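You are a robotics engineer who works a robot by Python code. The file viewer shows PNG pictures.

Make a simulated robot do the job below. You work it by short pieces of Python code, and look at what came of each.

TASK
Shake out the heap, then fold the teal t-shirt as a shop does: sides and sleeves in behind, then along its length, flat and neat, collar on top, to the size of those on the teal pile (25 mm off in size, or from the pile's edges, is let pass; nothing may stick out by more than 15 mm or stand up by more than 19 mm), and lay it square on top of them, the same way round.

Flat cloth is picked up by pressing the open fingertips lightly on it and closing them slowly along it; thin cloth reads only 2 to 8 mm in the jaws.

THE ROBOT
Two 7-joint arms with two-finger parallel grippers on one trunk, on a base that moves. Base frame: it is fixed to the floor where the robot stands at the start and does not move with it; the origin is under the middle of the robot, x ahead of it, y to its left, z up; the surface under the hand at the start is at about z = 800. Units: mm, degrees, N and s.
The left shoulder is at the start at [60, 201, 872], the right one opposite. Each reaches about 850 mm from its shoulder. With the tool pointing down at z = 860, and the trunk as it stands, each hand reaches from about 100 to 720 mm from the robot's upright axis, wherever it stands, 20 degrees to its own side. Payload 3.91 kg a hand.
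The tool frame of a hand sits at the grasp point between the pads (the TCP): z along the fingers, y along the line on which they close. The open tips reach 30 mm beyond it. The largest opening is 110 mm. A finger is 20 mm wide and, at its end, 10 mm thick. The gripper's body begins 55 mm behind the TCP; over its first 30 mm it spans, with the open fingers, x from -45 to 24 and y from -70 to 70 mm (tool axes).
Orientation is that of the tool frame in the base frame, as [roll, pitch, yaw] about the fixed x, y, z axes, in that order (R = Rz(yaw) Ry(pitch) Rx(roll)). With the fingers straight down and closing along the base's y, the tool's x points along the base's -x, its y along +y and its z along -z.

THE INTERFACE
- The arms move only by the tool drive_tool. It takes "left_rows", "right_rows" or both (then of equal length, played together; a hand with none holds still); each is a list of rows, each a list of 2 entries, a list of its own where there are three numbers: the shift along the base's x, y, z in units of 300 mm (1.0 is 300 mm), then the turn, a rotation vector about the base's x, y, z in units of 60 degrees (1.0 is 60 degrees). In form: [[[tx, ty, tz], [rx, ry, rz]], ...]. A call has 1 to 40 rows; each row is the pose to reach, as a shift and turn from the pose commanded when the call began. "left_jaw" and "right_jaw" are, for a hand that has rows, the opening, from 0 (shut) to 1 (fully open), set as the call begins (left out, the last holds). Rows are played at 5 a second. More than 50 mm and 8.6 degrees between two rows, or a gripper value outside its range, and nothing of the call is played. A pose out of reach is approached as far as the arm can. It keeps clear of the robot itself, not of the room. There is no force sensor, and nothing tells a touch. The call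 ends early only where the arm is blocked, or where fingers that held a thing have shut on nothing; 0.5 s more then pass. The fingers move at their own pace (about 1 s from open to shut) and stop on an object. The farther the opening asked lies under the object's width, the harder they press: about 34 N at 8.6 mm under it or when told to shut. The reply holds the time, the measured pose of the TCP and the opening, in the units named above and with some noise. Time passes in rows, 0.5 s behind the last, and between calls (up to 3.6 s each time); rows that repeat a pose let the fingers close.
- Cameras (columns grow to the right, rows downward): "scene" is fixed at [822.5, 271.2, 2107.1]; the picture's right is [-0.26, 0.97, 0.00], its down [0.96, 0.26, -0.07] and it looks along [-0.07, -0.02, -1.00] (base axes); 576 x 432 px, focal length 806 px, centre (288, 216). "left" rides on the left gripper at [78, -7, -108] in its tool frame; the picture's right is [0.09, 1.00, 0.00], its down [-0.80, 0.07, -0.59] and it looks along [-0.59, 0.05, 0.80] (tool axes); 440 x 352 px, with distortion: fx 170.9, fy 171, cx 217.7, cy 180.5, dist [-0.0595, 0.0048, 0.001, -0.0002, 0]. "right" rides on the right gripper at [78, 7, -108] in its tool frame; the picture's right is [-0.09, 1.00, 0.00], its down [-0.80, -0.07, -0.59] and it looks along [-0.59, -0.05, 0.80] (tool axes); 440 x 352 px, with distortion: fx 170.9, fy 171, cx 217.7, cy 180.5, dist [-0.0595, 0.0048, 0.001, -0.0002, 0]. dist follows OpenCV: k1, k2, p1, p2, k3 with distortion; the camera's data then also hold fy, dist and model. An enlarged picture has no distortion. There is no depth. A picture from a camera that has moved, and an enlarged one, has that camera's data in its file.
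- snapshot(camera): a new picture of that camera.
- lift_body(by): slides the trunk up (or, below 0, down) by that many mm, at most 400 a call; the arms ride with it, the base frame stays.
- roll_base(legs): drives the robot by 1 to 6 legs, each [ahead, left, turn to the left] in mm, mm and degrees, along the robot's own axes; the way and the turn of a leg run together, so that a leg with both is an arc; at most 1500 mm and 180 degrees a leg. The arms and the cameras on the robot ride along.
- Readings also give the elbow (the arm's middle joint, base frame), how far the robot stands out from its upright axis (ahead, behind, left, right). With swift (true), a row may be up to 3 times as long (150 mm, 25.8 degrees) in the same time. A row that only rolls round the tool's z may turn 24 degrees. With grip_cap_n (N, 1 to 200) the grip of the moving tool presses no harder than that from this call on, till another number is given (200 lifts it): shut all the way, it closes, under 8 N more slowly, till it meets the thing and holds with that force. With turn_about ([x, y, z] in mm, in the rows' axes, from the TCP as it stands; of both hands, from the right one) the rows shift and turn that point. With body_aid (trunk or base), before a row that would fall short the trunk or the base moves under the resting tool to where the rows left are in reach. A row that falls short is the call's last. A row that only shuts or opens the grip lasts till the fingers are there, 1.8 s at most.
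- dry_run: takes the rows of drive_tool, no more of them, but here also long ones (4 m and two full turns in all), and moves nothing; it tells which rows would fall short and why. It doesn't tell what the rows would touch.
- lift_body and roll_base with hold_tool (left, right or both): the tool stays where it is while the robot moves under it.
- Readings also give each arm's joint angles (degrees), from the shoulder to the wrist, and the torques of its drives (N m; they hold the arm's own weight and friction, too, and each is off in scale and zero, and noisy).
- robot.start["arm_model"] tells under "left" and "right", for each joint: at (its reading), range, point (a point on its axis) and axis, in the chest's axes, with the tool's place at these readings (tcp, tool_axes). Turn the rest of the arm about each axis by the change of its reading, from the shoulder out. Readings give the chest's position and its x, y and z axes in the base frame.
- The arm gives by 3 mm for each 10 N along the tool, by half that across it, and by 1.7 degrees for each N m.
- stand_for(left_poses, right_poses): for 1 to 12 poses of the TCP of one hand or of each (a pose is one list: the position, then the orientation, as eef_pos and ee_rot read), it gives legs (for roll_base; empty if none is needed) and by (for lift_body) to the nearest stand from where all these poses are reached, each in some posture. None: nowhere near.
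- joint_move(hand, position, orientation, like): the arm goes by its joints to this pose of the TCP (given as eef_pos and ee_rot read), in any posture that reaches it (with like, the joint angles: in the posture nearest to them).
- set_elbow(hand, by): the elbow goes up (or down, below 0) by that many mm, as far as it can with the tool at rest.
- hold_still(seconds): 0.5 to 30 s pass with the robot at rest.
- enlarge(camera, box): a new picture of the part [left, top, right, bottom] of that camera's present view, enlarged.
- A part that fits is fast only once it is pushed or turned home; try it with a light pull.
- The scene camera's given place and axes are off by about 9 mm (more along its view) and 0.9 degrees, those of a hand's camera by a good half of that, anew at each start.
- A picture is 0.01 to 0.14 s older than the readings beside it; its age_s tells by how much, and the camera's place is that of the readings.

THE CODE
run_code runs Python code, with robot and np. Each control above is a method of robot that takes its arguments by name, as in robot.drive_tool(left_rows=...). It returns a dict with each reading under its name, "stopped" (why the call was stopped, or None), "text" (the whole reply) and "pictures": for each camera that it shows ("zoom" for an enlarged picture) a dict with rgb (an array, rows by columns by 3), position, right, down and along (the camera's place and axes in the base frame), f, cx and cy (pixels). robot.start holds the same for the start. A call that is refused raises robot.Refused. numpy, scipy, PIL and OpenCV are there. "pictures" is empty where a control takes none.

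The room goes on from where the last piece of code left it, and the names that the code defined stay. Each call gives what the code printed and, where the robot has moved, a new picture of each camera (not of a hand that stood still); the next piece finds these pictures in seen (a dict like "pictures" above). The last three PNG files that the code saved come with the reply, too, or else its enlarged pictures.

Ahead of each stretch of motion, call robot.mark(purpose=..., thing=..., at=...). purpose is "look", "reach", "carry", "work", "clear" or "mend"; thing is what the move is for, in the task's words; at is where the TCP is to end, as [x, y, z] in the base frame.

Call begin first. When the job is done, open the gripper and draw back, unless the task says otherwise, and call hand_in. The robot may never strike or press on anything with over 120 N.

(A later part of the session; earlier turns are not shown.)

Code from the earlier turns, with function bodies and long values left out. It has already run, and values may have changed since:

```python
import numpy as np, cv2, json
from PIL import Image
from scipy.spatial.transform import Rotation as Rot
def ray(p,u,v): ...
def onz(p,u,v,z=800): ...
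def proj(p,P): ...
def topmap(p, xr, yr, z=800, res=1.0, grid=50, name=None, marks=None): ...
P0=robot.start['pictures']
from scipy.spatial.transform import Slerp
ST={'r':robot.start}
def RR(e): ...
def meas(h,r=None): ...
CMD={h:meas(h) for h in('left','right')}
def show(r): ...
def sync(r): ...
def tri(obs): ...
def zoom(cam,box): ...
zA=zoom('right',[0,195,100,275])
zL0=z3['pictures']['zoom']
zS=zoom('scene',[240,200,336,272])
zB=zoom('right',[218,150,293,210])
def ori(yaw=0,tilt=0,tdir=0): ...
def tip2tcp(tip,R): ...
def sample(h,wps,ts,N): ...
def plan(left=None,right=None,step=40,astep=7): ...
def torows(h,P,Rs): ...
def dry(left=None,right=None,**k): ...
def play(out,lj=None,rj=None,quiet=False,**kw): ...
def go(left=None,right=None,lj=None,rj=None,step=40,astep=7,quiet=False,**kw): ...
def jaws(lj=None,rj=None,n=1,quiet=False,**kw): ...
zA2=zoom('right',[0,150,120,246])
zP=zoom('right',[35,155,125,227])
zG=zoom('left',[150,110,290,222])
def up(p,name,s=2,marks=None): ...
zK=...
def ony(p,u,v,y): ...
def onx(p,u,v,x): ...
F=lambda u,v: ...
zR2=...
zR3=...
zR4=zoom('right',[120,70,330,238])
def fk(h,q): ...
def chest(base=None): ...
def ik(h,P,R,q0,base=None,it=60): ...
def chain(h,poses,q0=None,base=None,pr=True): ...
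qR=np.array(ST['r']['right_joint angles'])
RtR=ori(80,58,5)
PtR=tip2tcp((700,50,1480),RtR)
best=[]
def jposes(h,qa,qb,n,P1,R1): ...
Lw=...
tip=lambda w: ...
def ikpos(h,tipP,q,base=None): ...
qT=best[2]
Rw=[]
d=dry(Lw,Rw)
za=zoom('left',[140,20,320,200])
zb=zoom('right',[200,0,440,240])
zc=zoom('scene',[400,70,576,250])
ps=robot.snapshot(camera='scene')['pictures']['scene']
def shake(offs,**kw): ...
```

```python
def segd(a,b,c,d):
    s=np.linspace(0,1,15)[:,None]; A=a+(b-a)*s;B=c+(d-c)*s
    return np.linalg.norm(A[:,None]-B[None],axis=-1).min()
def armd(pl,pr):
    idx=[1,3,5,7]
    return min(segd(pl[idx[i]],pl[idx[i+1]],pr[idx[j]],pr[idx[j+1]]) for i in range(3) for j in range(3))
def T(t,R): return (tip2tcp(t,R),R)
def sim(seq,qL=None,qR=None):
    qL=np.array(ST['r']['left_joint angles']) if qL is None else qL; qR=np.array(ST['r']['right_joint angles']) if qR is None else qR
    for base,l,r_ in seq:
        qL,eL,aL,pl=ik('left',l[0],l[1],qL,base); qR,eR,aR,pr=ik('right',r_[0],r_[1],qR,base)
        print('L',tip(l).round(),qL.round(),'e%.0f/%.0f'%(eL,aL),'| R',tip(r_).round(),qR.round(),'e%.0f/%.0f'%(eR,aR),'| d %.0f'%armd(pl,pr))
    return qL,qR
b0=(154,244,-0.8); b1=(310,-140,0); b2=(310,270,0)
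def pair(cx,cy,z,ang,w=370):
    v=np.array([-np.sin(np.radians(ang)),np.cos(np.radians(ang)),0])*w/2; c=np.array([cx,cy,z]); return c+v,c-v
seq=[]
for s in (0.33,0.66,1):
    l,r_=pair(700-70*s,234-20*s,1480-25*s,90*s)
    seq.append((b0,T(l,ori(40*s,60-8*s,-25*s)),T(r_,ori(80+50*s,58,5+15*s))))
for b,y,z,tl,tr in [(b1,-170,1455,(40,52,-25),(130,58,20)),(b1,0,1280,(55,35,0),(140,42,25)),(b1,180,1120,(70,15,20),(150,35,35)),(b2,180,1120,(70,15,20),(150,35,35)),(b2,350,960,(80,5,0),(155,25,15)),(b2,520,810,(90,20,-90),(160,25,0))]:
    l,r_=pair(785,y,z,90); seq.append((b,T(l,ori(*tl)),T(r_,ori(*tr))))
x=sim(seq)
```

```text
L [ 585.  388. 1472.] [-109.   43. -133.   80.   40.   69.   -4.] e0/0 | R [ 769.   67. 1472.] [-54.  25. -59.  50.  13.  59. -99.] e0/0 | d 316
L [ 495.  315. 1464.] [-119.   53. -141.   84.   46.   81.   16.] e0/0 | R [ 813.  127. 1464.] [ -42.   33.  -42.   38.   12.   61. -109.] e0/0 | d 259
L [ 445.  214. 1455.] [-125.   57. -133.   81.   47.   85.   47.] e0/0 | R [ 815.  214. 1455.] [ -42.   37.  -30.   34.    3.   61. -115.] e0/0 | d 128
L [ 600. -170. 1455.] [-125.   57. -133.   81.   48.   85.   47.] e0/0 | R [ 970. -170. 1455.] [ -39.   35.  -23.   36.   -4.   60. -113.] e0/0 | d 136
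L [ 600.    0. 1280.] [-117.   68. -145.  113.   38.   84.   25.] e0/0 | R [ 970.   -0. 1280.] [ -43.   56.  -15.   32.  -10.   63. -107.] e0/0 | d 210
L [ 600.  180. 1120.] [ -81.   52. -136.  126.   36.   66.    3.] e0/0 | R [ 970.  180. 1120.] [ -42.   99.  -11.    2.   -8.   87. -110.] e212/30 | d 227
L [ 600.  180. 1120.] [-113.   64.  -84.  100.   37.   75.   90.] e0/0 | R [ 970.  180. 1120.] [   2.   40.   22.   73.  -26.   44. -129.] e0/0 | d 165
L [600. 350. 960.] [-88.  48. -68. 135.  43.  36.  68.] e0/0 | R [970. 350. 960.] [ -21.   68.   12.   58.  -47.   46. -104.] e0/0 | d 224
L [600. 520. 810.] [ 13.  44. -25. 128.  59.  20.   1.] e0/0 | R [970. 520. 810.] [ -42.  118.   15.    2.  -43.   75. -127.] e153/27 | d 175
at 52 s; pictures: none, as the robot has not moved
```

```python
b1=(315,-160,20); b2=(315,230,20)
seq=[]
for s in (0.33,0.66,1):
    l,r_=pair(700-70*s,234-65*s,1480-35*s,70*s)
    seq.append((b0,T(l,ori(30*s,60-5*s,-35*s)),T(r_,ori(80+30*s,58,5-5*s))))
for b,y,z,tl,tr in [(b1,-170,1445,(50,55,-15),(130,58,20)),(b1,-10,1290,(60,35,0),(140,48,30)),(b1,150,1140,(70,15,20),(150,48,40)),(b2,150,1140,(70,15,20),(150,48,40)),(b2,330,975,(80,5,0),(155,30,25)),(b2,520,815,(90,10,-90),(160,35,20))]:
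    l,r_=pair(785,y,z,90); seq.append((b,T(l,ori(*tl)),T(r_,ori(*tr))))
x=sim(seq)
```

```text
L [ 604.  383. 1468.] [-107.   41. -129.   80.   42.   66.   -7.] e0/0 | R [ 749.   42. 1468.] [-63.  22. -66.  56.   5.  56. -92.] e0/0 | d 316
L [ 520.  319. 1457.] [-115.   51. -140.   87.   54.   80.    5.] e0/0 | R [ 787.   63. 1457.] [-52.  27. -53.  51.   1.  56. -98.] e0/0 | d 282
L [ 456.  232. 1445.] [-123.   57. -139.   88.   58.   86.   29.] e0/0 | R [ 804.  106. 1445.] [ -50.   30.  -45.   48.   -7.   55. -100.] e0/0 | d 170
L [ 600. -170. 1445.] [-127.   61. -129.   82.   57.   82.   45.] e0/0 | R [ 970. -170. 1445.] [ -46.   16.  -40.   60.  -14.   53. -106.] e0/0 | d 158
L [ 600.  -10. 1290.] [-118.   63. -132.  106.   48.   84.   25.] e0/0 | R [ 970.  -10. 1290.] [ -39.   31.  -25.   66.  -13.   43. -101.] e0/0 | d 243
L [ 600.  150. 1140.] [ -93.   48. -113.  116.   33.   65.   18.] e0/0 | R [ 970.  150. 1140.] [-33.  54. -14.  59. -18.  29. -96.] e0/0 | d 269
L [ 600.  150. 1140.] [-115.   56.  -68.   91.   28.   73.   92.] e0/0 | R [ 970.  150. 1140.] [  59.   24.   59.   97.  -28.   27. -128.] e0/0 | d 167
L [600. 330. 975.] [-85.  45. -53. 124.  29.  38.  74.] e0/0 | R [970. 330. 975.] [  2.  48.  17.  85. -64.  34. -84.] e0/0 | d 261
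L [600. 520. 815.] [-17.  53. -29. 118.  37.  20.  32.] e0/0 | R [970. 520. 815.] [-18.  87.   5.  49. -70.  33. -71.] e0/0 | d 251
at 52 s; pictures: none, as the robot has not moved
```

```python
sync(ST['r'])
def basepose():
    return np.array(ST['r']['robot x, y, heading'],float)
def rebase(w,bfrom,bto):
    Z=Rot.from_euler('z',bto[2]-bfrom[2],degrees=True)
    return (Z.apply(np.array(w[0])-[bfrom[0],bfrom[1],0])+[bto[0],bto[1],0],Z*w[1])
def leg_to(b):
    c=basepose(); th=b[2]-c[2]; a=np.radians(c[2]+th/2); d=np.array(b[:2])-c[:2]
    k=1 if abs(th)<1e-3 else np.radians(th/2)/np.sin(np.radians(th/2))
    return [float(k*(d[0]*np.cos(a)+d[1]*np.sin(a))),float(k*(-d[0]*np.sin(a)+d[1]*np.cos(a))),float(th)]
b0=basepose(); b1=(312,-190,20)
l,r_=pair(785,-170,1448,90)
Le=rebase(T(l,ori(50,55,-10)),b1,b0); Re=rebase(T(r_,ori(130,58,22)),b1,b0)
ce=(tip(Le)+tip(Re))/2; c0=(tip(CMD['left'])+tip(CMD['right']))/2
Lw=[];Rw=[]
for s in (0.25,0.5,0.75):
    c=c0+(ce-c0)*s; l,r_=pair(c[0],c[1],c[2],69.2*s)
    Lw.append(T(l,Slerp([0,1],Rot.concatenate([CMD['left'][1],Le[1]]))(s))); Rw.append(T(r_,Slerp([0,1],Rot.concatenate([CMD['right'][1],Re[1]]))(s)))
Lw.append(Le);Rw.append(Re); print(tip(Le),tip(Re),leg_to(b1))
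d=dry(Lw,Rw,step=30)
if 'every row' in d['text']:
    robot.mark(purpose='carry',thing='the t-shirt, to lay it out face down',at=[945,-180,1464])
    r=go(Lw,Rw,step=30)
    r=robot.roll_base(legs=[leg_to(b1)]); sync(r); show(r)
```

```text
[ 430.33193405  160.42570835 1448.        ] [ 776.21743432   29.03613226 1448.        ] [83.86952710898318, -456.7758777252122, 20.8]
13 rows: every row is in reach
t 58.9 stopped None base [154.0, 244.0, -0.8] chest z 1131.2 out [630.0, 290.0, 370.0, 310.0]
  left [408.8, 172.7, 1465.3] [-129.2, 24.4, -139.1] w 3.9 q [-93.0, 3.9, -12.4, 81.9, -42.8, 75.7, 105.7] tq [-0.43, -2.22, 0.33, -6.26, -0.59, -0.75, -0.06] elb [215.0, 539.0, 1456.0] err [-0.4 -0.3  0.1]
  right [750.5, 29.0, 1463.8] [-123.1, -14.9, -79.4] w 2.5 q [-61.0, 27.0, -73.1, 56.9, 15.4, 53.5, -117.5] tq [-2.9, -5.08, -0.55, -8.3, 0.0, -0.99, 0.03] elb [286.0, 63.0, 1460.0] err [-0.3  0.5 -0.1]
t 62.1 stopped None base [310.1, -195.8, 20.1] chest z 1131.2 out [630.0, 290.0, 370.0, 310.0]
  left [574.1, -170.2, 1465.4] [-129.2, 24.2, -118.6] w 3.9 q [-93.0, 3.9, -12.4, 81.8, -42.7, 75.6, 105.7] tq [-0.65, -1.65, 0.35, -6.57, -0.69, -0.64, 0.0] elb [264.0, 105.0, 1456.0] err [0. 0. 0.]
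  right [944.6, -185.1, 1464.2] [-123.1, -14.8, -58.9] w 2.5 q [-60.8, 26.9, -73.0, 56.7, 15.4, 53.7, -117.5] tq [-3.08, -4.54, -0.01, -7.75, 0.1, -1.06, -0.01] elb [498.0, -315.0, 1460.0] err [0. 0. 0.]
at 62 s; pictures: scene, right, left
```

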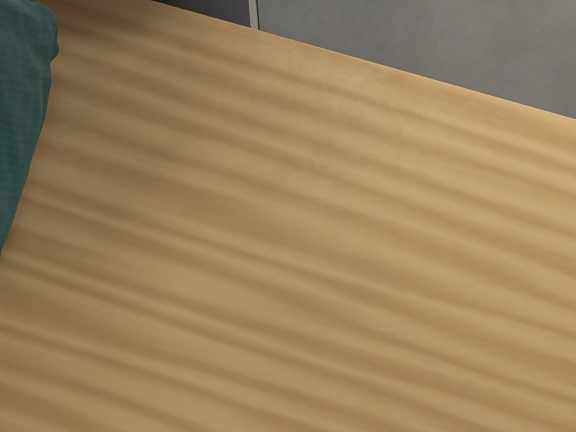

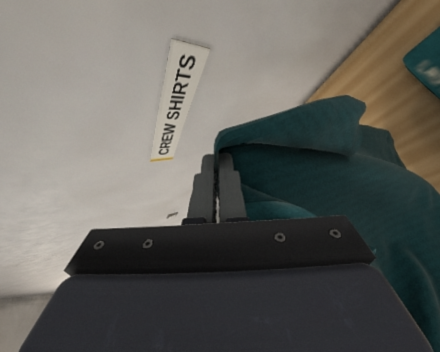

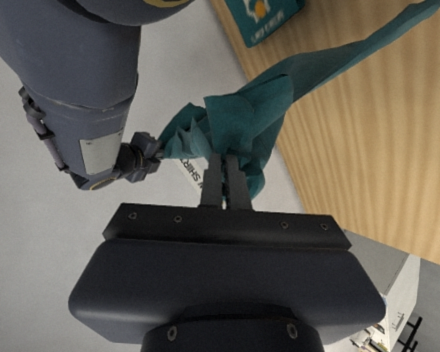

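```python
r=robot.hold_still(seconds=2); sync(r)
print(tip(CMD['left']),tip(CMD['right']))
Lw=[];Rw=[]
for y,z,tl,tr in [(-160,1400,(52,50,-8),(132,55,24)),(-20,1275,(60,35,0),(140,48,30)),(125,1145,(70,15,20),(150,48,40))]:
    l,r_=pair(785,y,z,90,372); Lw.append(T(l,ori(*tl))); Rw.append(T(r_,ori(*tr)))
d=dry(Lw,Rw,step=25)
pl=robot.snapshot(camera='left')['pictures']['left'];pr=robot.snapshot(camera='right')['pictures']['right'];ps=robot.snapshot(camera='scene')['pictures']['scene']
Image.fromarray(np.hstack([pl['rgb'],pr['rgb'],ps['rgb'][:352]])).save('a.png')
```

```text
[ 597.95333123 -174.03510318 1448.24243728] [ 967.99528839 -175.22584016 1448.56780384]
18 rows: every row is in reach
at 67 s; pictures: scene, a.png
```

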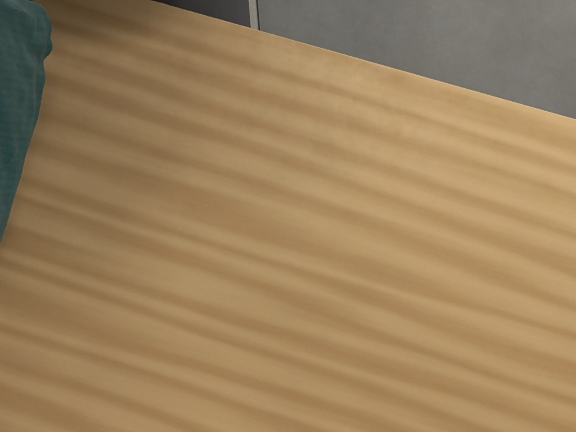

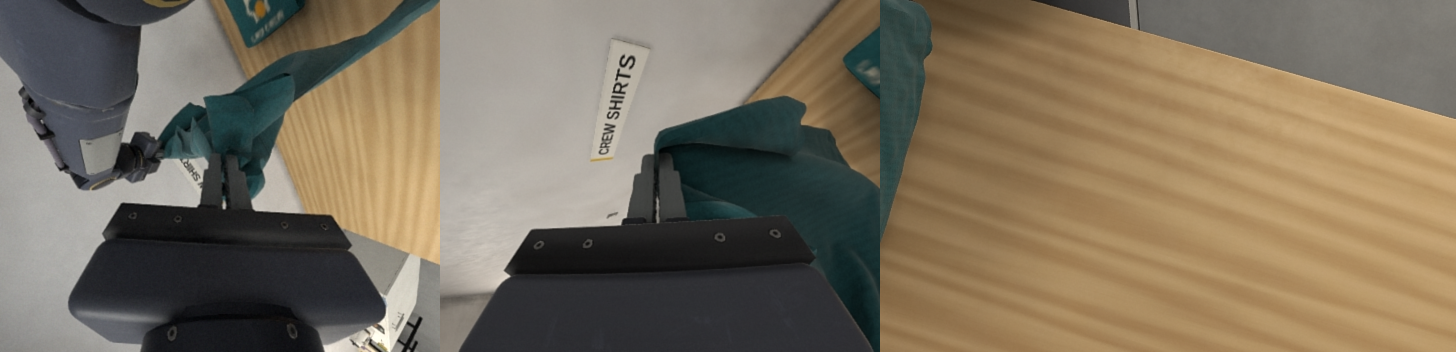

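```python
Lw=[];Rw=[]
for y,z,tl,tr in [(-130,1400,(52,50,-8),(132,55,24)),(-5,1275,(60,35,0),(140,48,30)),(125,1145,(70,15,20),(150,48,40))]:
    l,r_=pair(785,y,z,90,372); Lw.append(T(l,ori(*tl))); Rw.append(T(r_,ori(*tr)))
robot.mark(purpose='work',thing='lay the t-shirt out face down',at=Rw[-1][0].round().tolist())
r=go(Lw,Rw,step=28)
```

```text
t 71.5 stopped None base [310.0, -195.7, 20.1] chest z 1131.6 out [740.0, 290.0, 420.0, 300.0]
  left [591.7, 121.3, 1174.1] [-168.5, 9.6, -108.8] w 3.4 q [-69.5, -5.1, -47.8, 114.4, -30.9, 64.9, 81.4] tq [-1.71, 1.75, 2.36, -6.04, -0.08, -0.17, -0.04] elb [239.0, 146.0, 1439.0] err [-0.  -1.   0.1]
  right [953.8, 110.0, 1164.7] [-133.9, -14.6, -36.4] w 2.5 q [-46.1, 60.8, -45.1, 56.5, 29.2, 32.2, -122.9] tq [-5.13, -16.76, -1.79, -7.6, -0.01, -0.84, 0.03] elb [578.0, -157.0, 1360.0] err [-0.1 -0.7 -0.4]
at 72 s; pictures: scene, right, left
```

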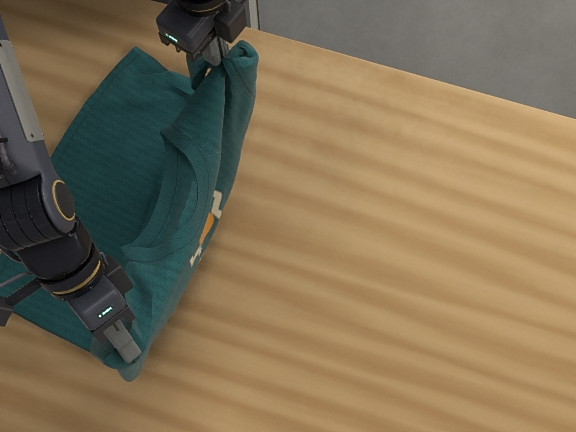

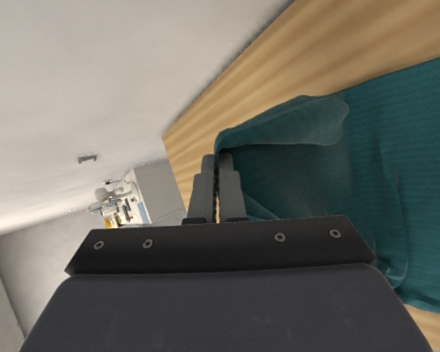

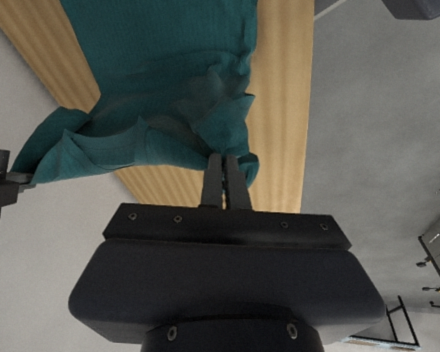

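```python
b2=(312,190,20.1)
lg=leg_to(b2); print(lg)
r=robot.roll_base(legs=[lg],hold_tool='both'); ST['r']=r; show(r); sync(r)
Lw=[];Rw=[]
for y,z,tl,tr in [(310,985,(80,5,0),(155,32,25)),(440,868,(88,10,-90),(160,35,15)),(505,818,(90,15,-90),(162,38,12))]:
    l,r_=pair(785,y,z,90,372); Lw.append(T(l,ori(*tl))); Rw.append(T(r_,ori(*tr)))
d=dry(Lw,Rw,step=25)
```

```text
[134.42773270586153, 361.52133364375806, 0.0]
t 80.5 stopped None base [315.6, 114.5, 19.6] chest z 1131.3 out [630.0, 290.0, 290.0, 360.0]
  left [597.7, 109.0, 1173.9] [-168.5, 9.7, -109.2] w 3.4 q [-89.1, 26.9, -27.9, 101.5, -11.4, 65.7, 115.9] tq [-1.01, -6.96, -0.41, -6.25, -0.16, -0.11, -0.01] elb [321.0, 285.0, 1467.0] err [  6.  -13.3  -0.1]
  right [960.1, 95.3, 1165.1] [-133.8, -14.6, -36.7] w 2.5 q [-19.4, 21.3, -28.6, 95.2, 32.7, 24.3, -166.5] tq [-3.69, -9.69, 1.82, -7.13, 0.23, -0.54, 0.05] elb [574.0, -84.0, 1441.0] err [  6.2 -15.4   0. ]
21 rows: right hand would fall short: row 21 (row 21: joint 4 at its end (1 is at the shoulder); short by 26.0 mm and 1.0 degrees; no clear posture reaches the last pose from here; it does with the base 100.0 mm ahead and 0.0 to the left; with body_aid the robot looks for a place from which the rows are in reach)
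at 81 s; pictures: scene, right, left
```

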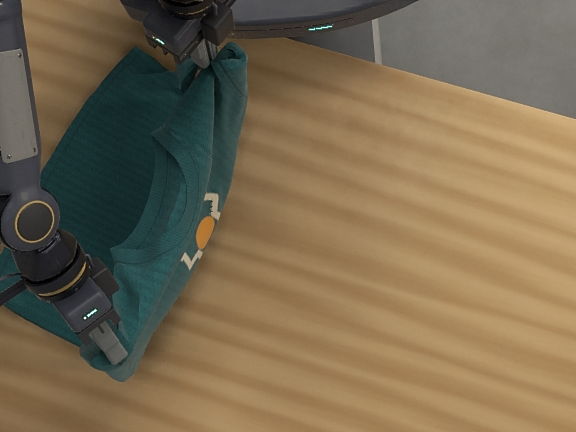

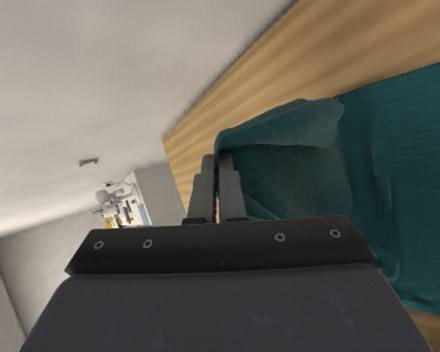

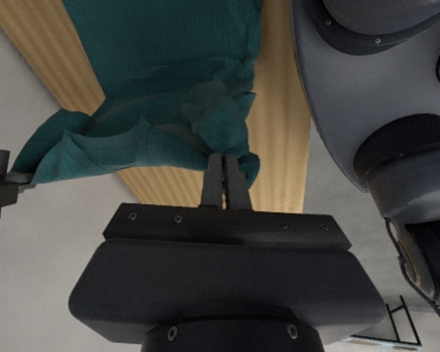

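```python
print('hem near corner',onz(seen['scene'],135,48))
bn=basepose(); b3=(318,340,20)
seq=[]
for b,y,z,tl,tr in [(bn,250,1030,(80,5,0),(150,38,30)),(bn,385,905,(88,5,-90),(150,42,30)),(b3,385,905,(88,5,-90),(150,42,30)),(b3,455,845,(90,15,-90),(160,35,0)),(b3,510,812,(90,25,-90),(165,38,-30))]:
    l,r_=pair(788,y,z,90,372); seq.append((b,T(l,ori(*tl)),T(r_,ori(*tr))))
x=sim(seq)
Lw=[s[1] for s in seq[:2]];Rw=[s[2] for s in seq[:2]]
d=dry(Lw,Rw,step=28)
```

```text
hem near corner [526.06354162 -69.34200489 800.        ]
L [ 602.  250. 1030.] [-69.  24. -34. 122.  -6.  45. 100.] e0/0 | R [ 974.  250. 1030.] [ -28.   46.  -23.   85.   -9.   18. -113.] e0/0 | d 215
L [602. 385. 905.] [-29.  37. -30. 123.   5.  27.  68.] e0/0 | R [974. 385. 905.] [-34.  74. -28.  67. -15.   9. -90.] e0/0 | d 222
L [602. 385. 905.] [-66.  51. -25. 119.  23.  28.  93.] e0/0 | R [974. 385. 905.] [-16.  53. -28.  99. -38. -14. -90.] e0/0 | d 198
L [602. 455. 845.] [-31.  53. -11. 124.  27.  12.  68.] e0/0 | R [974. 455. 845.] [-33.  75. -37.  80. -34.  12. -85.] e0/0 | d 176
L [602. 510. 812.] [ -2.  55.  -1. 121.  22.  14.  52.] e0/0 | R [974. 510. 812.] [-29.  90. -23.  48. -42.  51. -91.] e0/0 | d 202
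14 rows: every row is in reach
at 82 s; pictures: scene
```

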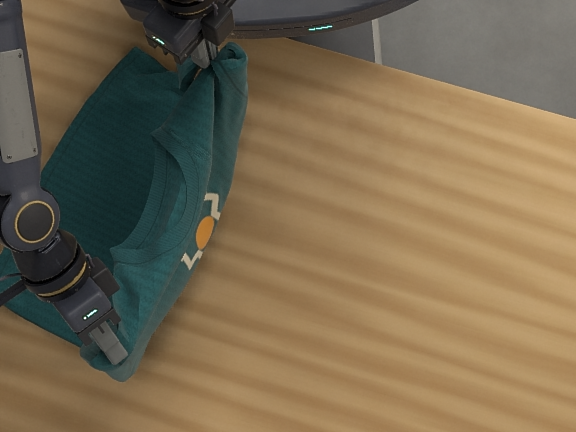

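```python
Lw=[];Rw=[]
for y,z,tl,tr in [(250,1040,(75,5,0),(150,38,30)),(400,925,(80,5,-60),(150,42,30))]:
    l,r_=pair(790,y,z,90,372); Lw.append(T(l,ori(*tl))); Rw.append(T(r_,ori(*tr)))
d=dry(Lw,Rw,step=28)
if 'every row' in d['text']:
    robot.mark(purpose='work',thing='lay the t-shirt out face down',at=Rw[-1][0].round().tolist())
    r=go(Lw,Rw,step=28)
    r=robot.roll_base(legs=[leg_to((312,370,19.6))],hold_tool='both'); ST['r']=r; show(r); sync(r)
```

```text
14 rows: every row is in reach
t 84.9 stopped None base [315.6, 114.5, 19.6] chest z 1131.2 out [730.0, 290.0, 300.0, 300.0]
  left [602.1, 404.2, 955.0] [-176.7, -3.9, -100.0] w 3.4 q [-28.0, 30.5, -29.9, 124.8, -0.9, 27.5, 62.8] tq [-3.38, -8.63, 0.06, -2.8, 0.01, -0.05, 0.0] elb [440.0, 396.0, 1433.0] err [-0.6  1.9  0.1]
  right [957.4, 392.0, 947.0] [-141.8, -19.6, -37.0] w 2.5 q [-41.4, 76.9, -39.6, 65.2, 25.5, 12.8, -120.0] tq [-4.84, -18.75, -2.03, -5.7, -0.16, -0.89, 0.02] elb [614.0, 194.0, 1278.0] err [-1.2  2.  -0.3]
t 90.6 stopped None base [310.3, 374.6, 20.3] chest z 1131.5 out [650.0, 290.0, 290.0, 330.0]
  left [600.1, 409.5, 955.7] [-176.7, -3.7, -99.4] w 3.4 q [-67.2, 47.3, -22.9, 118.7, 12.8, 28.0, 98.0] tq [-2.16, -10.89, -0.37, -3.12, 0.12, -0.05, -0.04] elb [435.0, 487.0, 1425.0] err [-2.6  7.2  0.8]
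  right [956.0, 401.0, 946.8] [-141.8, -19.5, -36.5] w 2.5 q [-3.2, 46.5, -9.7, 99.8, 4.3, -7.9, -143.0] tq [-4.94, -14.89, 2.09, -4.6, -0.19, -0.83, 0.03] elb [690.0, 225.0, 1355.0] err [-2.6 11.  -0.5]
at 91 s; pictures: scene, right, left
```

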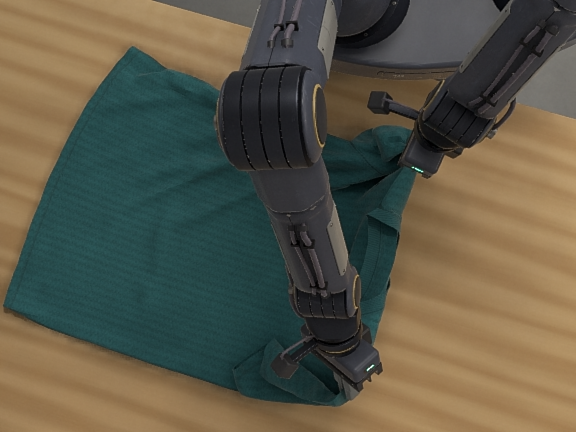

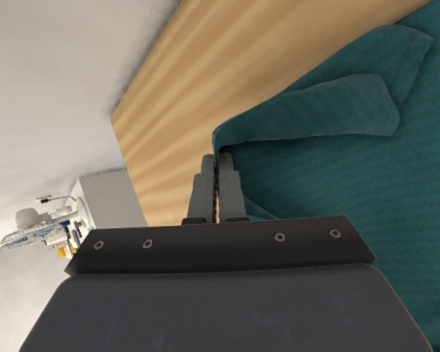

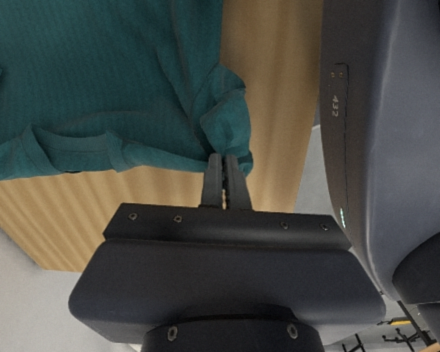

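```python
ps=robot.snapshot(camera='scene')['pictures']['scene']
topmap(ps,(440,1160),(-200,700),res=1.0,grid=50,name='a.png',marks=[tip(CMD['left']),tip(CMD['right'])])
print(onz(ps,[132,5,235],[47,308,392]).round())
Lw=[];Rw=[]
for y,z,tl,tr in [(490,855,(75,12,-90),(158,38,5)),(545,815,(72,22,-80),(163,38,-25))]:
    l,r_=pair(790,y,z,90,374); Lw.append(T(l,ori(*tl))); Rw.append(T(r_,ori(*tr)))
d=dry(Lw,Rw,step=25)
```

```text
[[ 526.  -75.  800.]
 [ 991. -156.  800.]
 [1024.  237.  800.]]
8 rows: every row is in reach
at 92 s; pictures: scene, a.png
```

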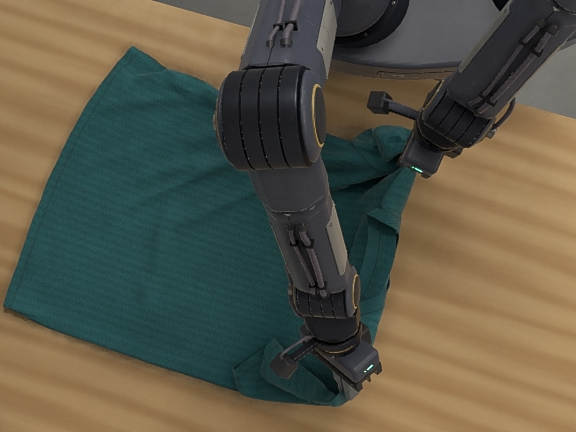

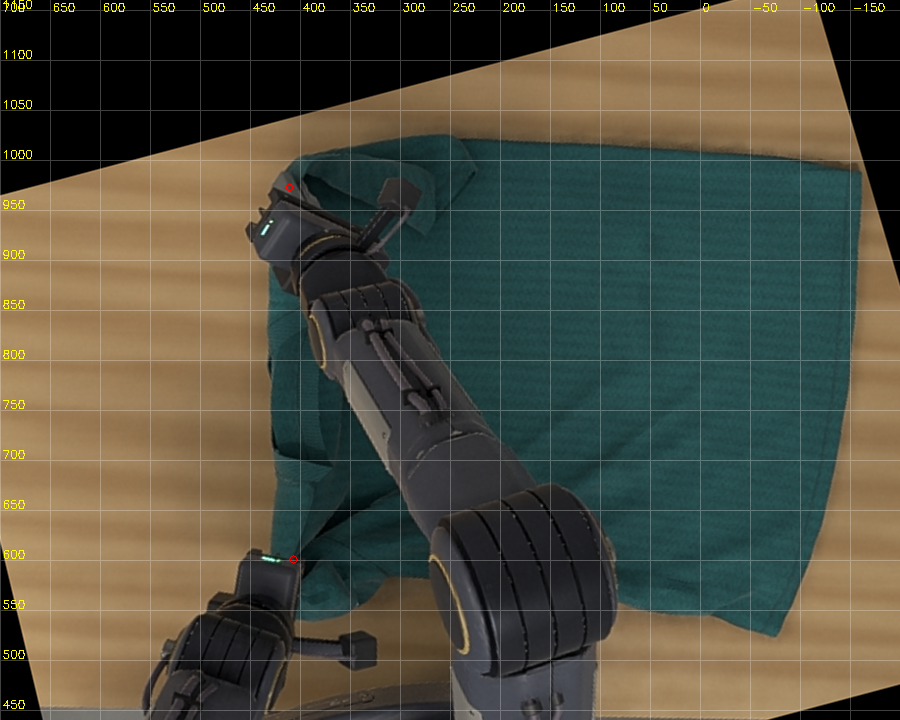

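```python
Lw=[T((598,470,860),ori(75,12,-90)),T((596,515,815),ori(72,22,-80))]
Rw=[T((974,475,860),ori(158,38,5)),T((976,525,816),ori(163,38,-28))]
d=dry(Lw,Rw,step=22)
if 'every row' in d['text']:
    robot.mark(purpose='work',thing='lay the t-shirt out face down',at=Rw[-1][0].round().tolist())
    r=go(Lw,Rw,step=22)
```

```text
8 rows: every row is in reach
t 94.1 stopped None base [310.3, 374.4, 20.3] chest z 1131.4 out [690.0, 290.0, 310.0, 300.0]
  left [593.4, 526.2, 843.8] [-168.9, -19.4, -109.8] w 3.4 q [-6.1, 55.0, 2.7, 126.0, 2.3, 2.2, 57.9] tq [-4.19, -11.98, 1.59, 0.0, 0.13, -0.02, 0.01] elb [543.0, 713.0, 1324.0] err [-0.6  0.1  1. ]
  right [958.8, 534.8, 840.2] [171.2, -37.2, -13.9] w 2.5 q [-43.1, 101.0, -66.8, 54.2, 21.4, 41.7, -118.3] tq [-5.8, -18.77, -4.41, -3.08, -0.46, -0.28, 0.03] elb [583.0, 508.0, 1149.0] err [-0.9  1.1  0.6]
at 94 s; pictures: scene, right, left
```

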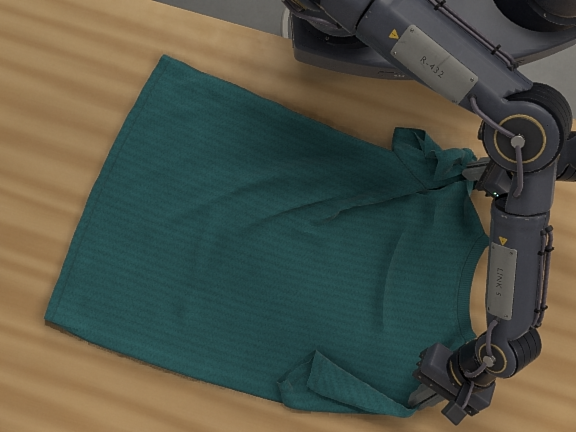

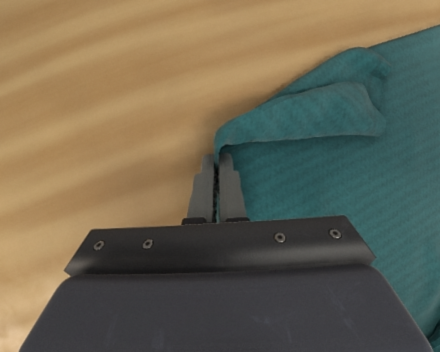

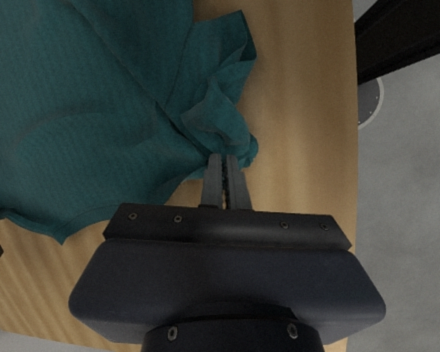

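```python
robot.mark(purpose='clear',thing='the t-shirt',at=[800,380,1120])
r=jaws(lj=0.4,rj=0.35,quiet=True)
pl,Rl=CMD['left'];pr_,Rr=CMD['right']
Lw=[(pl+[-3,22,45],Rl),((590,600,990),ori(55,10,-80)),((560,660,1100),ori(30,0))]
Rw=[(pr_+[-22,25,40],Rr),((900,440,1000),ori(120,25,0)),((720,120,1130),ori(50,5,0))]
d=dry(Lw,Rw)
if 'every row' in d['text']:
    r=go(Lw,Rw,step=[25,40,45])
    r=robot.roll_base(legs=[leg_to((190,250,0))]); sync(r); show(r)
```

```text
19 rows: every row is in reach
t 100.5 stopped None base [310.3, 374.4, 20.3] chest z 1131.7 out [390.0, 290.0, 380.0, 440.0]
  left [560.0, 661.7, 1099.8] [179.9, 0.1, -149.9] w 43.5 q [-21.4, 4.6, -6.3, 120.5, -21.6, 62.0, 36.3] tq [-2.24, -4.02, 1.68, -5.28, 0.07, 0.0, 0.03] elb [285.0, 690.0, 1452.0] err [ 0.   1.7 -0.2]
  right [719.0, 121.7, 1130.0] [-176.4, 3.4, -129.8] w 38.5 q [-66.0, 38.6, -122.5, 116.6, 26.8, 65.6, -94.5] tq [-1.6, -0.75, -1.81, -6.35, -0.12, -0.09, 0.12] elb [486.0, 318.0, 1446.0] err [-1.   1.7  0. ]
t 102.4 stopped None base [193.3, 243.6, -0.3] chest z 1131.7 out [380.0, 290.0, 380.0, 440.0]
  left [526.0, 428.9, 1100.0] [179.9, 0.1, -170.5] w 43.5 q [-21.4, 4.6, -6.3, 120.6, -21.6, 62.0, 36.4] tq [-2.4, -4.93, 1.84, -4.95, 0.05, 0.11, 0.03] elb [279.0, 553.0, 1452.0] err [0. 0. 0.]
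  right [484.6, -132.4, 1130.1] [-176.3, 3.3, -150.4] w 38.5 q [-66.0, 38.6, -122.3, 116.5, 26.8, 65.6, -94.5] tq [-1.69, -1.33, -1.98, -6.03, -0.01, -0.08, 0.04] elb [336.0, 134.0, 1446.0] err [0. 0. 0.]
at 102 s; pictures: scene, right, left
```

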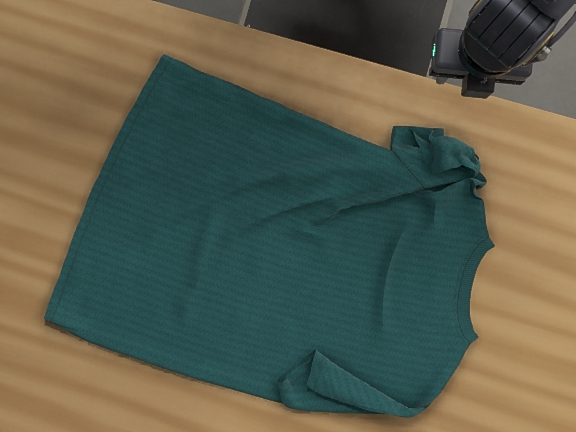

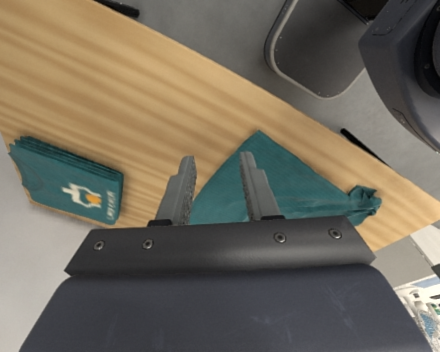

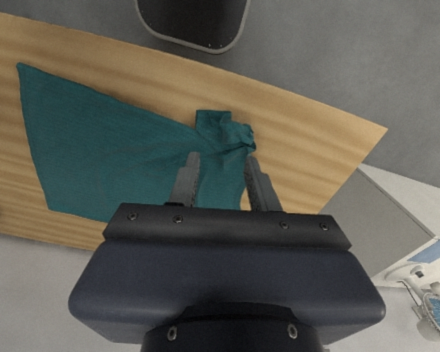

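```python
P4={c:robot.snapshot(camera=c)['pictures'][c] for c in('scene','left','right')}
topmap(P4['scene'],(440,1160),(-200,700),res=1.0,grid=50,name='a.png')
zs=zoom('scene',[370,105,510,210]); zl=zoom('left',[175,92,275,172]); zp4=zoom('right',[0,120,140,232])
up(zs,'b.png',1.6);up(zl,'c.png',2)
```

```text
at 102 s; pictures: a.png, b.png, c.png
```

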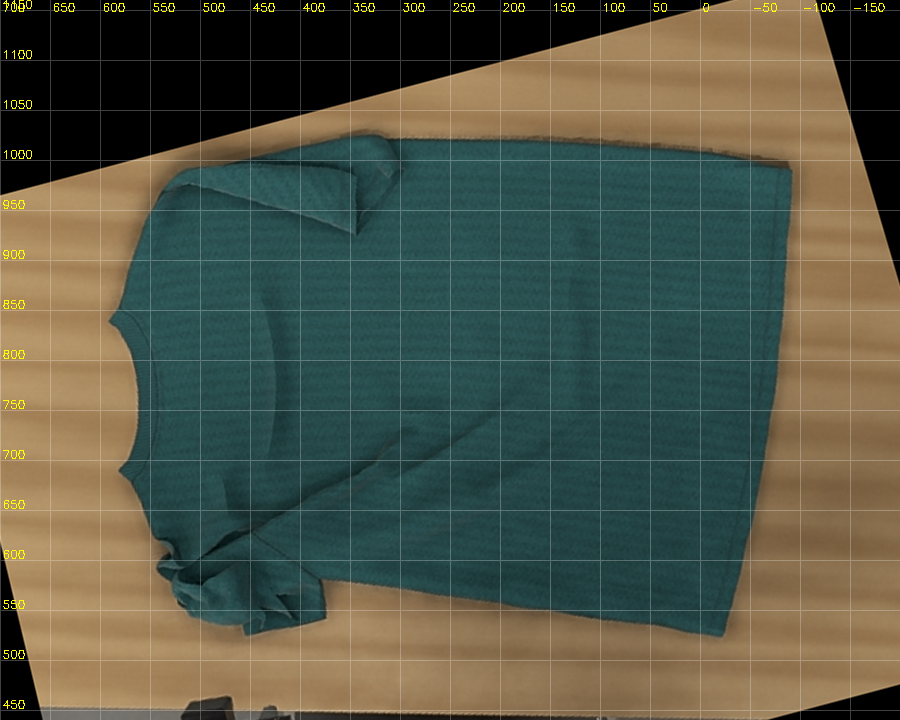

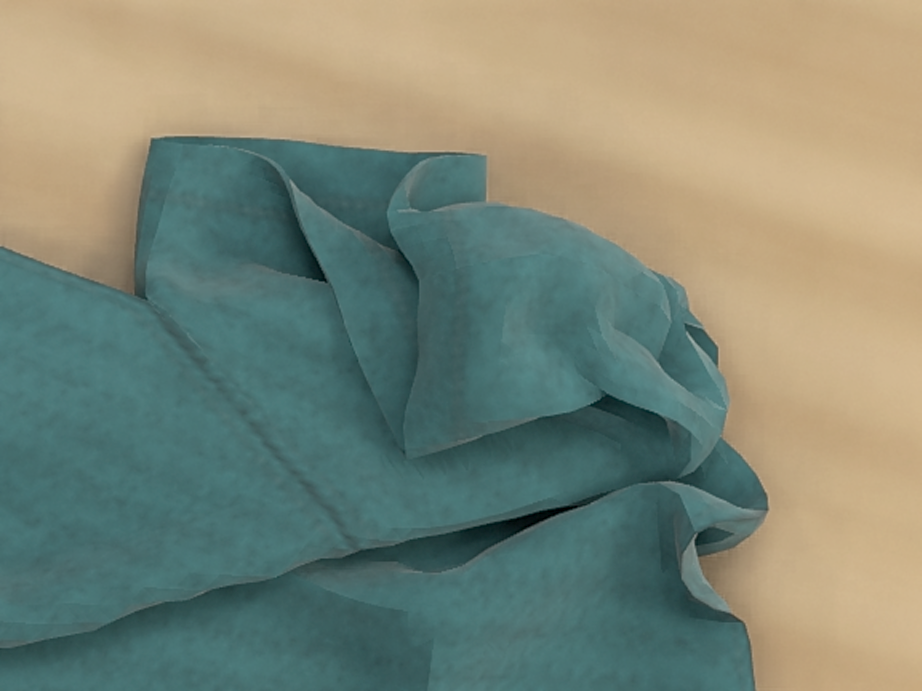

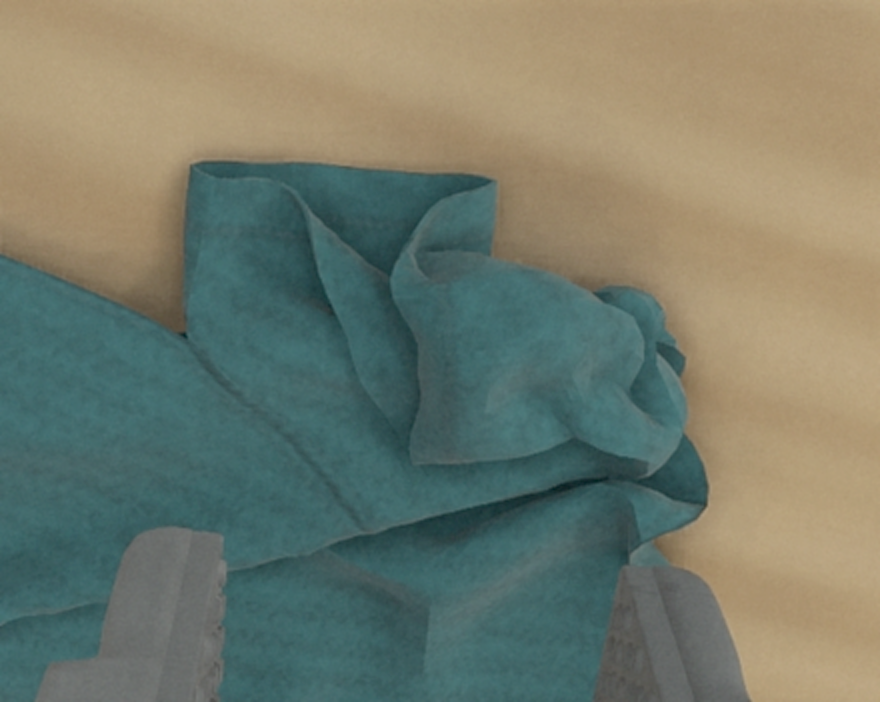

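```python
def tooltips(h,r=None):
    r=r or ST['r']; P,R=meas(h,r); w=r[h+'_gripper_width']/2
    return np.array([P+R.apply([sx*10,sy*w,30]) for sx in(1,-1) for sy in(-1,1)])
def tile(ps,name,s=1,marks=None,cols=3):
    ims=[]
    for i,p in enumerate(ps):
        im=cv2.resize(np.ascontiguousarray(p['rgb']),None,fx=s,fy=s,interpolation=cv2.INTER_CUBIC); im=(255*(im/255.)**0.7).astype(np.uint8)
        if marks is not None and marks[i] is not None:
            for uv in proj(p,np.array(marks[i],float)).reshape(-1,2):
                if np.isfinite(uv).all(): cv2.circle(im,(int(round((uv[0]+.5)*s-.5)),int(round((uv[1]+.5)*s-.5))),3,(255,0,0),1)
        c=np.zeros((int(352*s),int(440*s),3),np.uint8); hh=min(c.shape[0],im.shape[0]);ww=min(c.shape[1],im.shape[1]); c[:hh,:ww]=im[:hh,:ww]; ims.append(c)
    while len(ims)%cols: ims.append(np.zeros_like(ims[0]))
    Image.fromarray(np.vstack([np.hstack(ims[i:i+cols]) for i in range(0,len(ims),cols)])).save(name)
def zat(cam,P,w=74,p=None):
    p=p or robot.snapshot(camera=cam)['pictures'][cam]; u,v=proj(p,np.array(P,float)); H,W=p['rgb'].shape[:2]
    if cam=='scene': w=max(w,96)
    hh=w*H/W; l=min(max(u-w/2,0),W-w); t=min(max(v-hh/2,0),H-hh)
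    return zoom(cam,[l,t,l+w,t+hh])
hemN=(525,-22,803); hemF=(990,-90,803); cuf=(542,375,803)
Z4=[zat('scene',hemN,p=P4['scene']),zat('left',hemN,p=P4['left']),zat('right',hemN,p=P4['right']),zat('scene',hemF,p=P4['scene']),zat('left',hemF,p=P4['left']),zat('right',cuf,p=P4['right'])]
tile(Z4,'a.png',marks=[[hemN]]*3+[[hemF]]*2+[[cuf]])
zfl=zoom('left',[178,130,278,210]); zfr=zoom('right',[168,130,268,210]); FT={h:tooltips(h) for h in('left','right')}
tile([zfl,zfr],'b.png',s=1.5,marks=[FT['left'],FT['right']],cols=2)
up(zp4,'c.png',2)
```

```text
at 102 s; pictures: a.png, b.png, c.png
```

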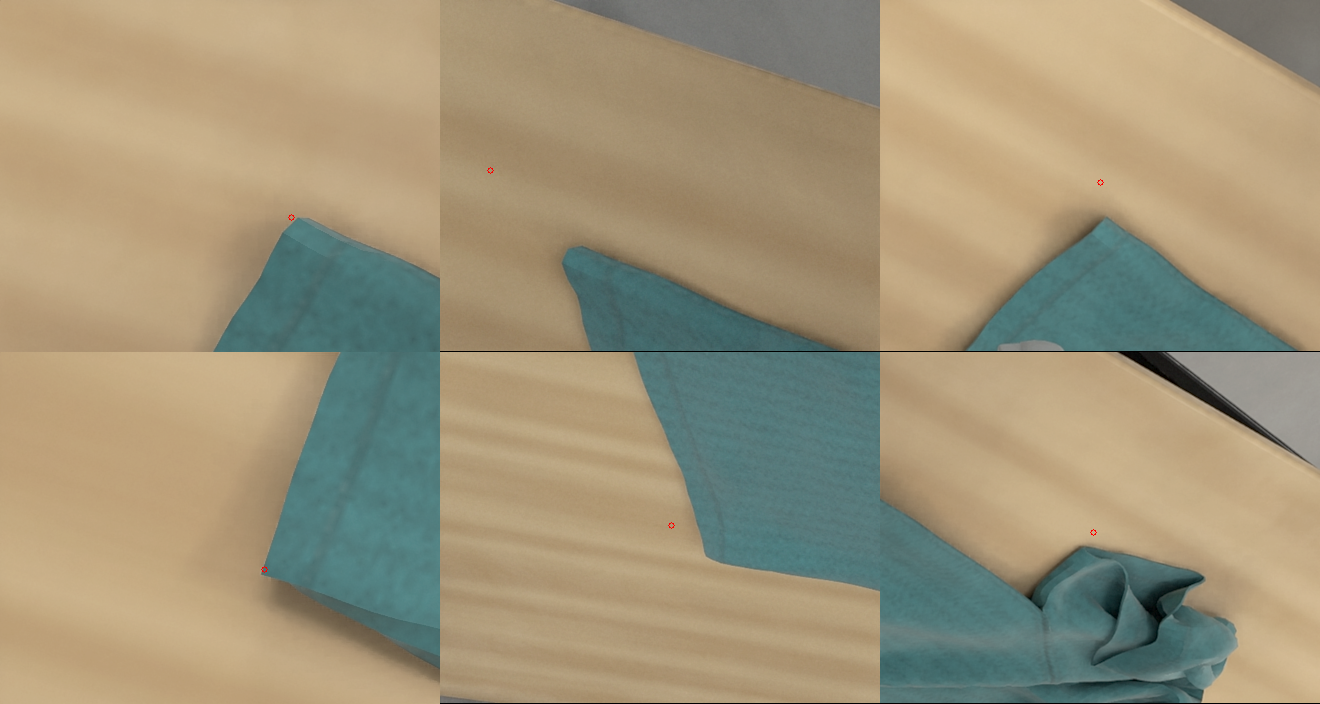

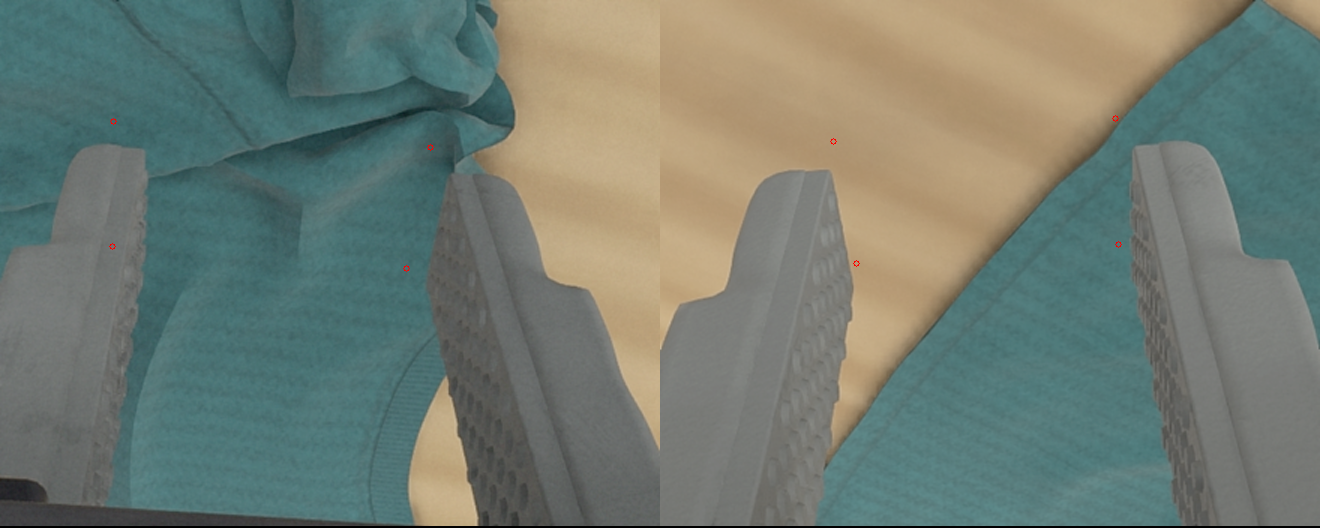

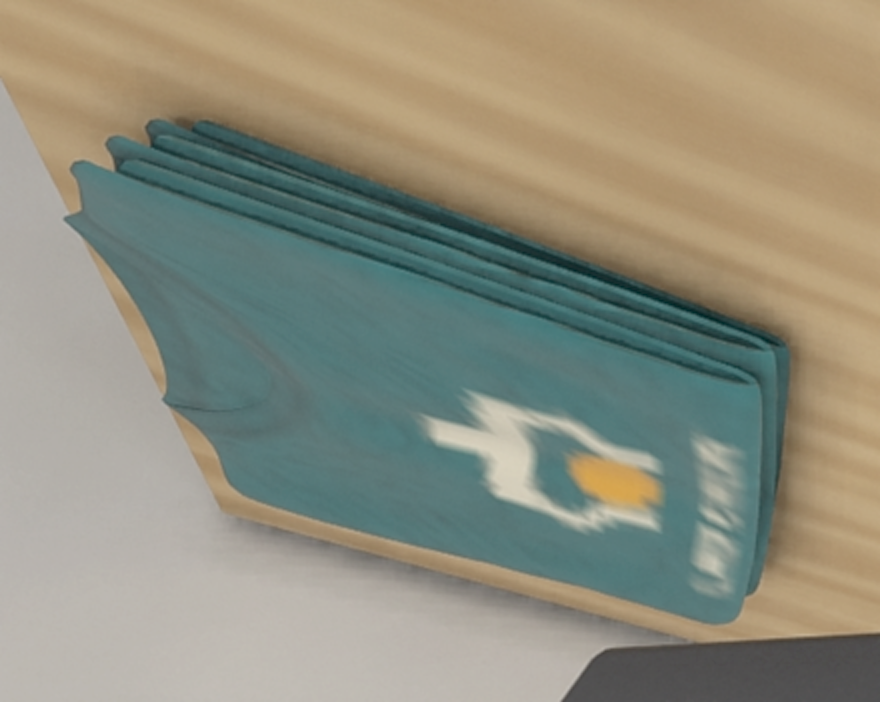

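```python
from scipy.optimize import least_squares
CAL={c:np.zeros(6) for c in('scene','left','right')}
def cor(p,cam,x=None):
    x=CAL[cam] if x is None else x
    p=p.get('raw',p)
    A=np.array([p['right'],p['down'],p['along']],float).T; A=Rot.from_matrix(A).as_matrix()
    B=A@Rot.from_rotvec(np.radians(x[3:])).as_matrix()
    q=dict(p); q.update(position=np.array(p['position'])+A@x[:3],right=B[:,0],down=B[:,1],along=B[:,2],raw=p); return q
S=lambda u,v,s:((u+.5)/s-.5,(v+.5)/s-.5)
PTS=[ # (observations, height prior or None, sigma px)
 ([('scene',Z4[0],297,219),('left',Z4[1],130,250),('right',Z4[2],225,218)],(805,4)),
 ([('scene',Z4[3],263,222),('left',Z4[4],266,204)],(810,8)),
 ([('scene',zs)+S(152,139,1.6),('left',zl)+S(192,163,2),('right',Z4[5],204,194)],(806,6)),
 ([('scene',zs)+S(486,155,1.6),('left',zl)+S(495,180,2),('right',Z4[5],323,225)],None),
 ([('scene',zs)+S(407,456,1.6),('left',zl)+S(413,463,2),('right',Z4[5],214,312)],None),
 ([('scene',zs)+S(148,299,1.6),('left',zl)+S(187,335,2),('right',Z4[5],151,247)],(806,6)),
 ([('scene',zS,320,183),('right',zB,238,150),('left',zG,238,99)],None),
 ([('right',zA,105,243),('right',zA2,243,203),('right',zP,139,250),('right',zp4)+S(163,402,2),('left',zL0,38,209)],None),
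 ([('right',zA2,174,134),('right',zP,44,152),('right',zp4)+S(65,218,2)],None),
 ([('right',zA,276,97),('right',zA2,383,82),('right',zP,336,81),('right',zp4)+S(758,385,2),('left',zL0,248,127)],None),
 ([('right',zA,295,198),('right',zA2,377,163),('right',zP,329,194),('right',zp4)+S(616,480,2),('left',zL0,237,195)],None),
 ([('right',zR2)+S(572,186,2),('right',zR3)+S(379,383,2),('right',zR4)+S(378,425,2)],None),
]
KN=[('left',zfl,FT['left'][0])+S(146,150,1.5),('left',zfl,FT['left'][1])+S(452,174,1.5),('left',zfl,FT['left'][3])+S(427,287,1.5),
    ('right',zfr,FT['right'][0])+S(169,170,1.5),('right',zfr,FT['right'][1])+S(473,147,1.5),('right',zfr,FT['right'][2])+S(194,285,1.5)]
for h,a,b in(('left',(164,150),(278,160)),('right',(154,159),(282,149))):
    t=tooltips(h,robot.start); KN+=[(h,P0[h],t[0])+a,(h,P0[h],t[1])+b]
# table's near edge: a straight line at the table's height
EDGE=[('scene',P0['scene'],u,v) for u,v in[(160,1.5),(360,57),(575,118)]]+[('left',Z4[1],120,0),('left',Z4[1],439,106),('right',Z4[2],285,0),('right',Z4[2],439,91),('right',zK)+F(793,700),('right',zK)+F(832,330)]
def BA():
    cams=['scene','left','right']; X0=[tri([o[1:] for o in ob])[0] for ob,_ in PTS]
    def res(x):
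        cal={c:x[6*i:6*i+6] for i,c in enumerate(cams)}; zt,e0,e1=x[18:21]; X=x[21:].reshape(-1,3); out=[]
        for c in cams: out+=list(cal[c]/(np.array([6,6,12,.6,.6,.6]) if c=='scene' else np.array([4,4,6,.4,.4,.4])))
        out.append((zt-800)/3)
        for (ob,pr),P in zip(PTS,X):
            for c,p,u,v in ob:
                q=cor(p,c,cal[c]); dist=np.linalg.norm(P-q['position']); sg=np.hypot(1.5,1.2*p['f']/dist)
                out+=list((proj(q,P)-[u,v])/sg)
            if pr: out.append((P[2]-pr[0]-(zt-800))/pr[1])
        for c,p,P,u,v in KN:
            out+=list((proj(cor(p,c,cal[c]),P)-[u,v])/max(1.0,0.9*p['f']/160))
        for c,p,u,v in EDGE:
            P=onz(cor(p,c,cal[c]),u,v,zt); out.append((P[0]-e0-e1*P[1])/3)
        return np.nan_to_num(np.array(out),nan=50)
    sol=least_squares(res,np.r_[np.zeros(18),800,450,0,np.ravel(X0)],loss='soft_l1')
    for i,c in enumerate(cams): CAL[c]=sol.x[6*i:6*i+6]; print(c,CAL[c].round(2))
    print('table',sol.x[18:21].round(3)); print(sol.x[21:].reshape(-1,3).round(1)); rr=res(sol.x); print('rms',np.sqrt((rr**2).mean()).round(2),np.abs(rr).max().round(1),rr.round(1))
BA()
```

```text
scene [ 1.52  1.29  6.54 -0.52  0.17 -0.4 ]
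left [-3.71 -2.72 -7.65  0.06  0.03  0.13]
right [-2.11 -6.13  6.61 -0.71  0.39  0.09]
table [7.99464e+02 4.55895e+02 7.00000e-03]
[[ 540.5  -10.4  804.3]
 [1001.9  -75.3  812.5]
 [ 554.   381.4  802.6]
 [ 537.6  460.9  805.7]
 [ 615.9  459.6  817.5]
 [ 597.   388.7  807. ]
 [ 762.9  271.3  839.4]
 [1064.4 -675.6  836.2]
 [ 916.1 -675.6  837.2]
 [ 855.4 -322.2  845.5]
 [ 994.7 -404.7  844.2]
 [ 652.7  319.4 1223.6]]
rms 0.57 2.2 [ 0.3  0.2  0.5 -0.9  0.3 -0.7 -0.9 -0.7 -1.3  0.2  0.1  0.3 -0.5 -1.5
  1.1 -1.8  1.   0.2 -0.2  0.   0.2  0.1 -0.4 -0.2  0.5 -0.  -0.2 -0.2
  0.2  0.1  0.4  0.3 -0.4 -0.1  0.2 -0.2  0.1 -0.5 -0.3  0.1  0.   0.5
  0.3 -0.4  0.1 -0.5  0.2  0.3 -0.3  0.  -1.4  1.8  0.3 -0.9  0.7  0.2
  0.2  1.3  0.1 -0.6  0.5 -0.3 -0.4 -0.4 -0.6 -0.2  0.5  1.1  0.2  0.
 -0.3 -0.1  0.3 -0.1 -0.2  0.2 -0.  -0.1  0.1 -0.   0.9 -0.5  0.3  0.2
 -0.4  0.2 -0.8  0.3  0.  -0.1 -0.1  0.2  0.2  0.3 -0.3 -0.2  0.4 -0.2
 -0.2 -0.1  0.8 -0.6 -0.9  0.7  0.  -0.1  0.3 -0.9  0.2 -0.7  0.4  0.7
 -0.8 -0.6 -0.8  0.5  0.8  0.1 -0.   2.2 -0.9 -0.3  0.1 -0.2  0.1  0.
 -0.   0.6 -0.3  0.  -0.3 -0.   0.5 -0.4]
at 102 s; pictures: none, as the robot has not moved
```

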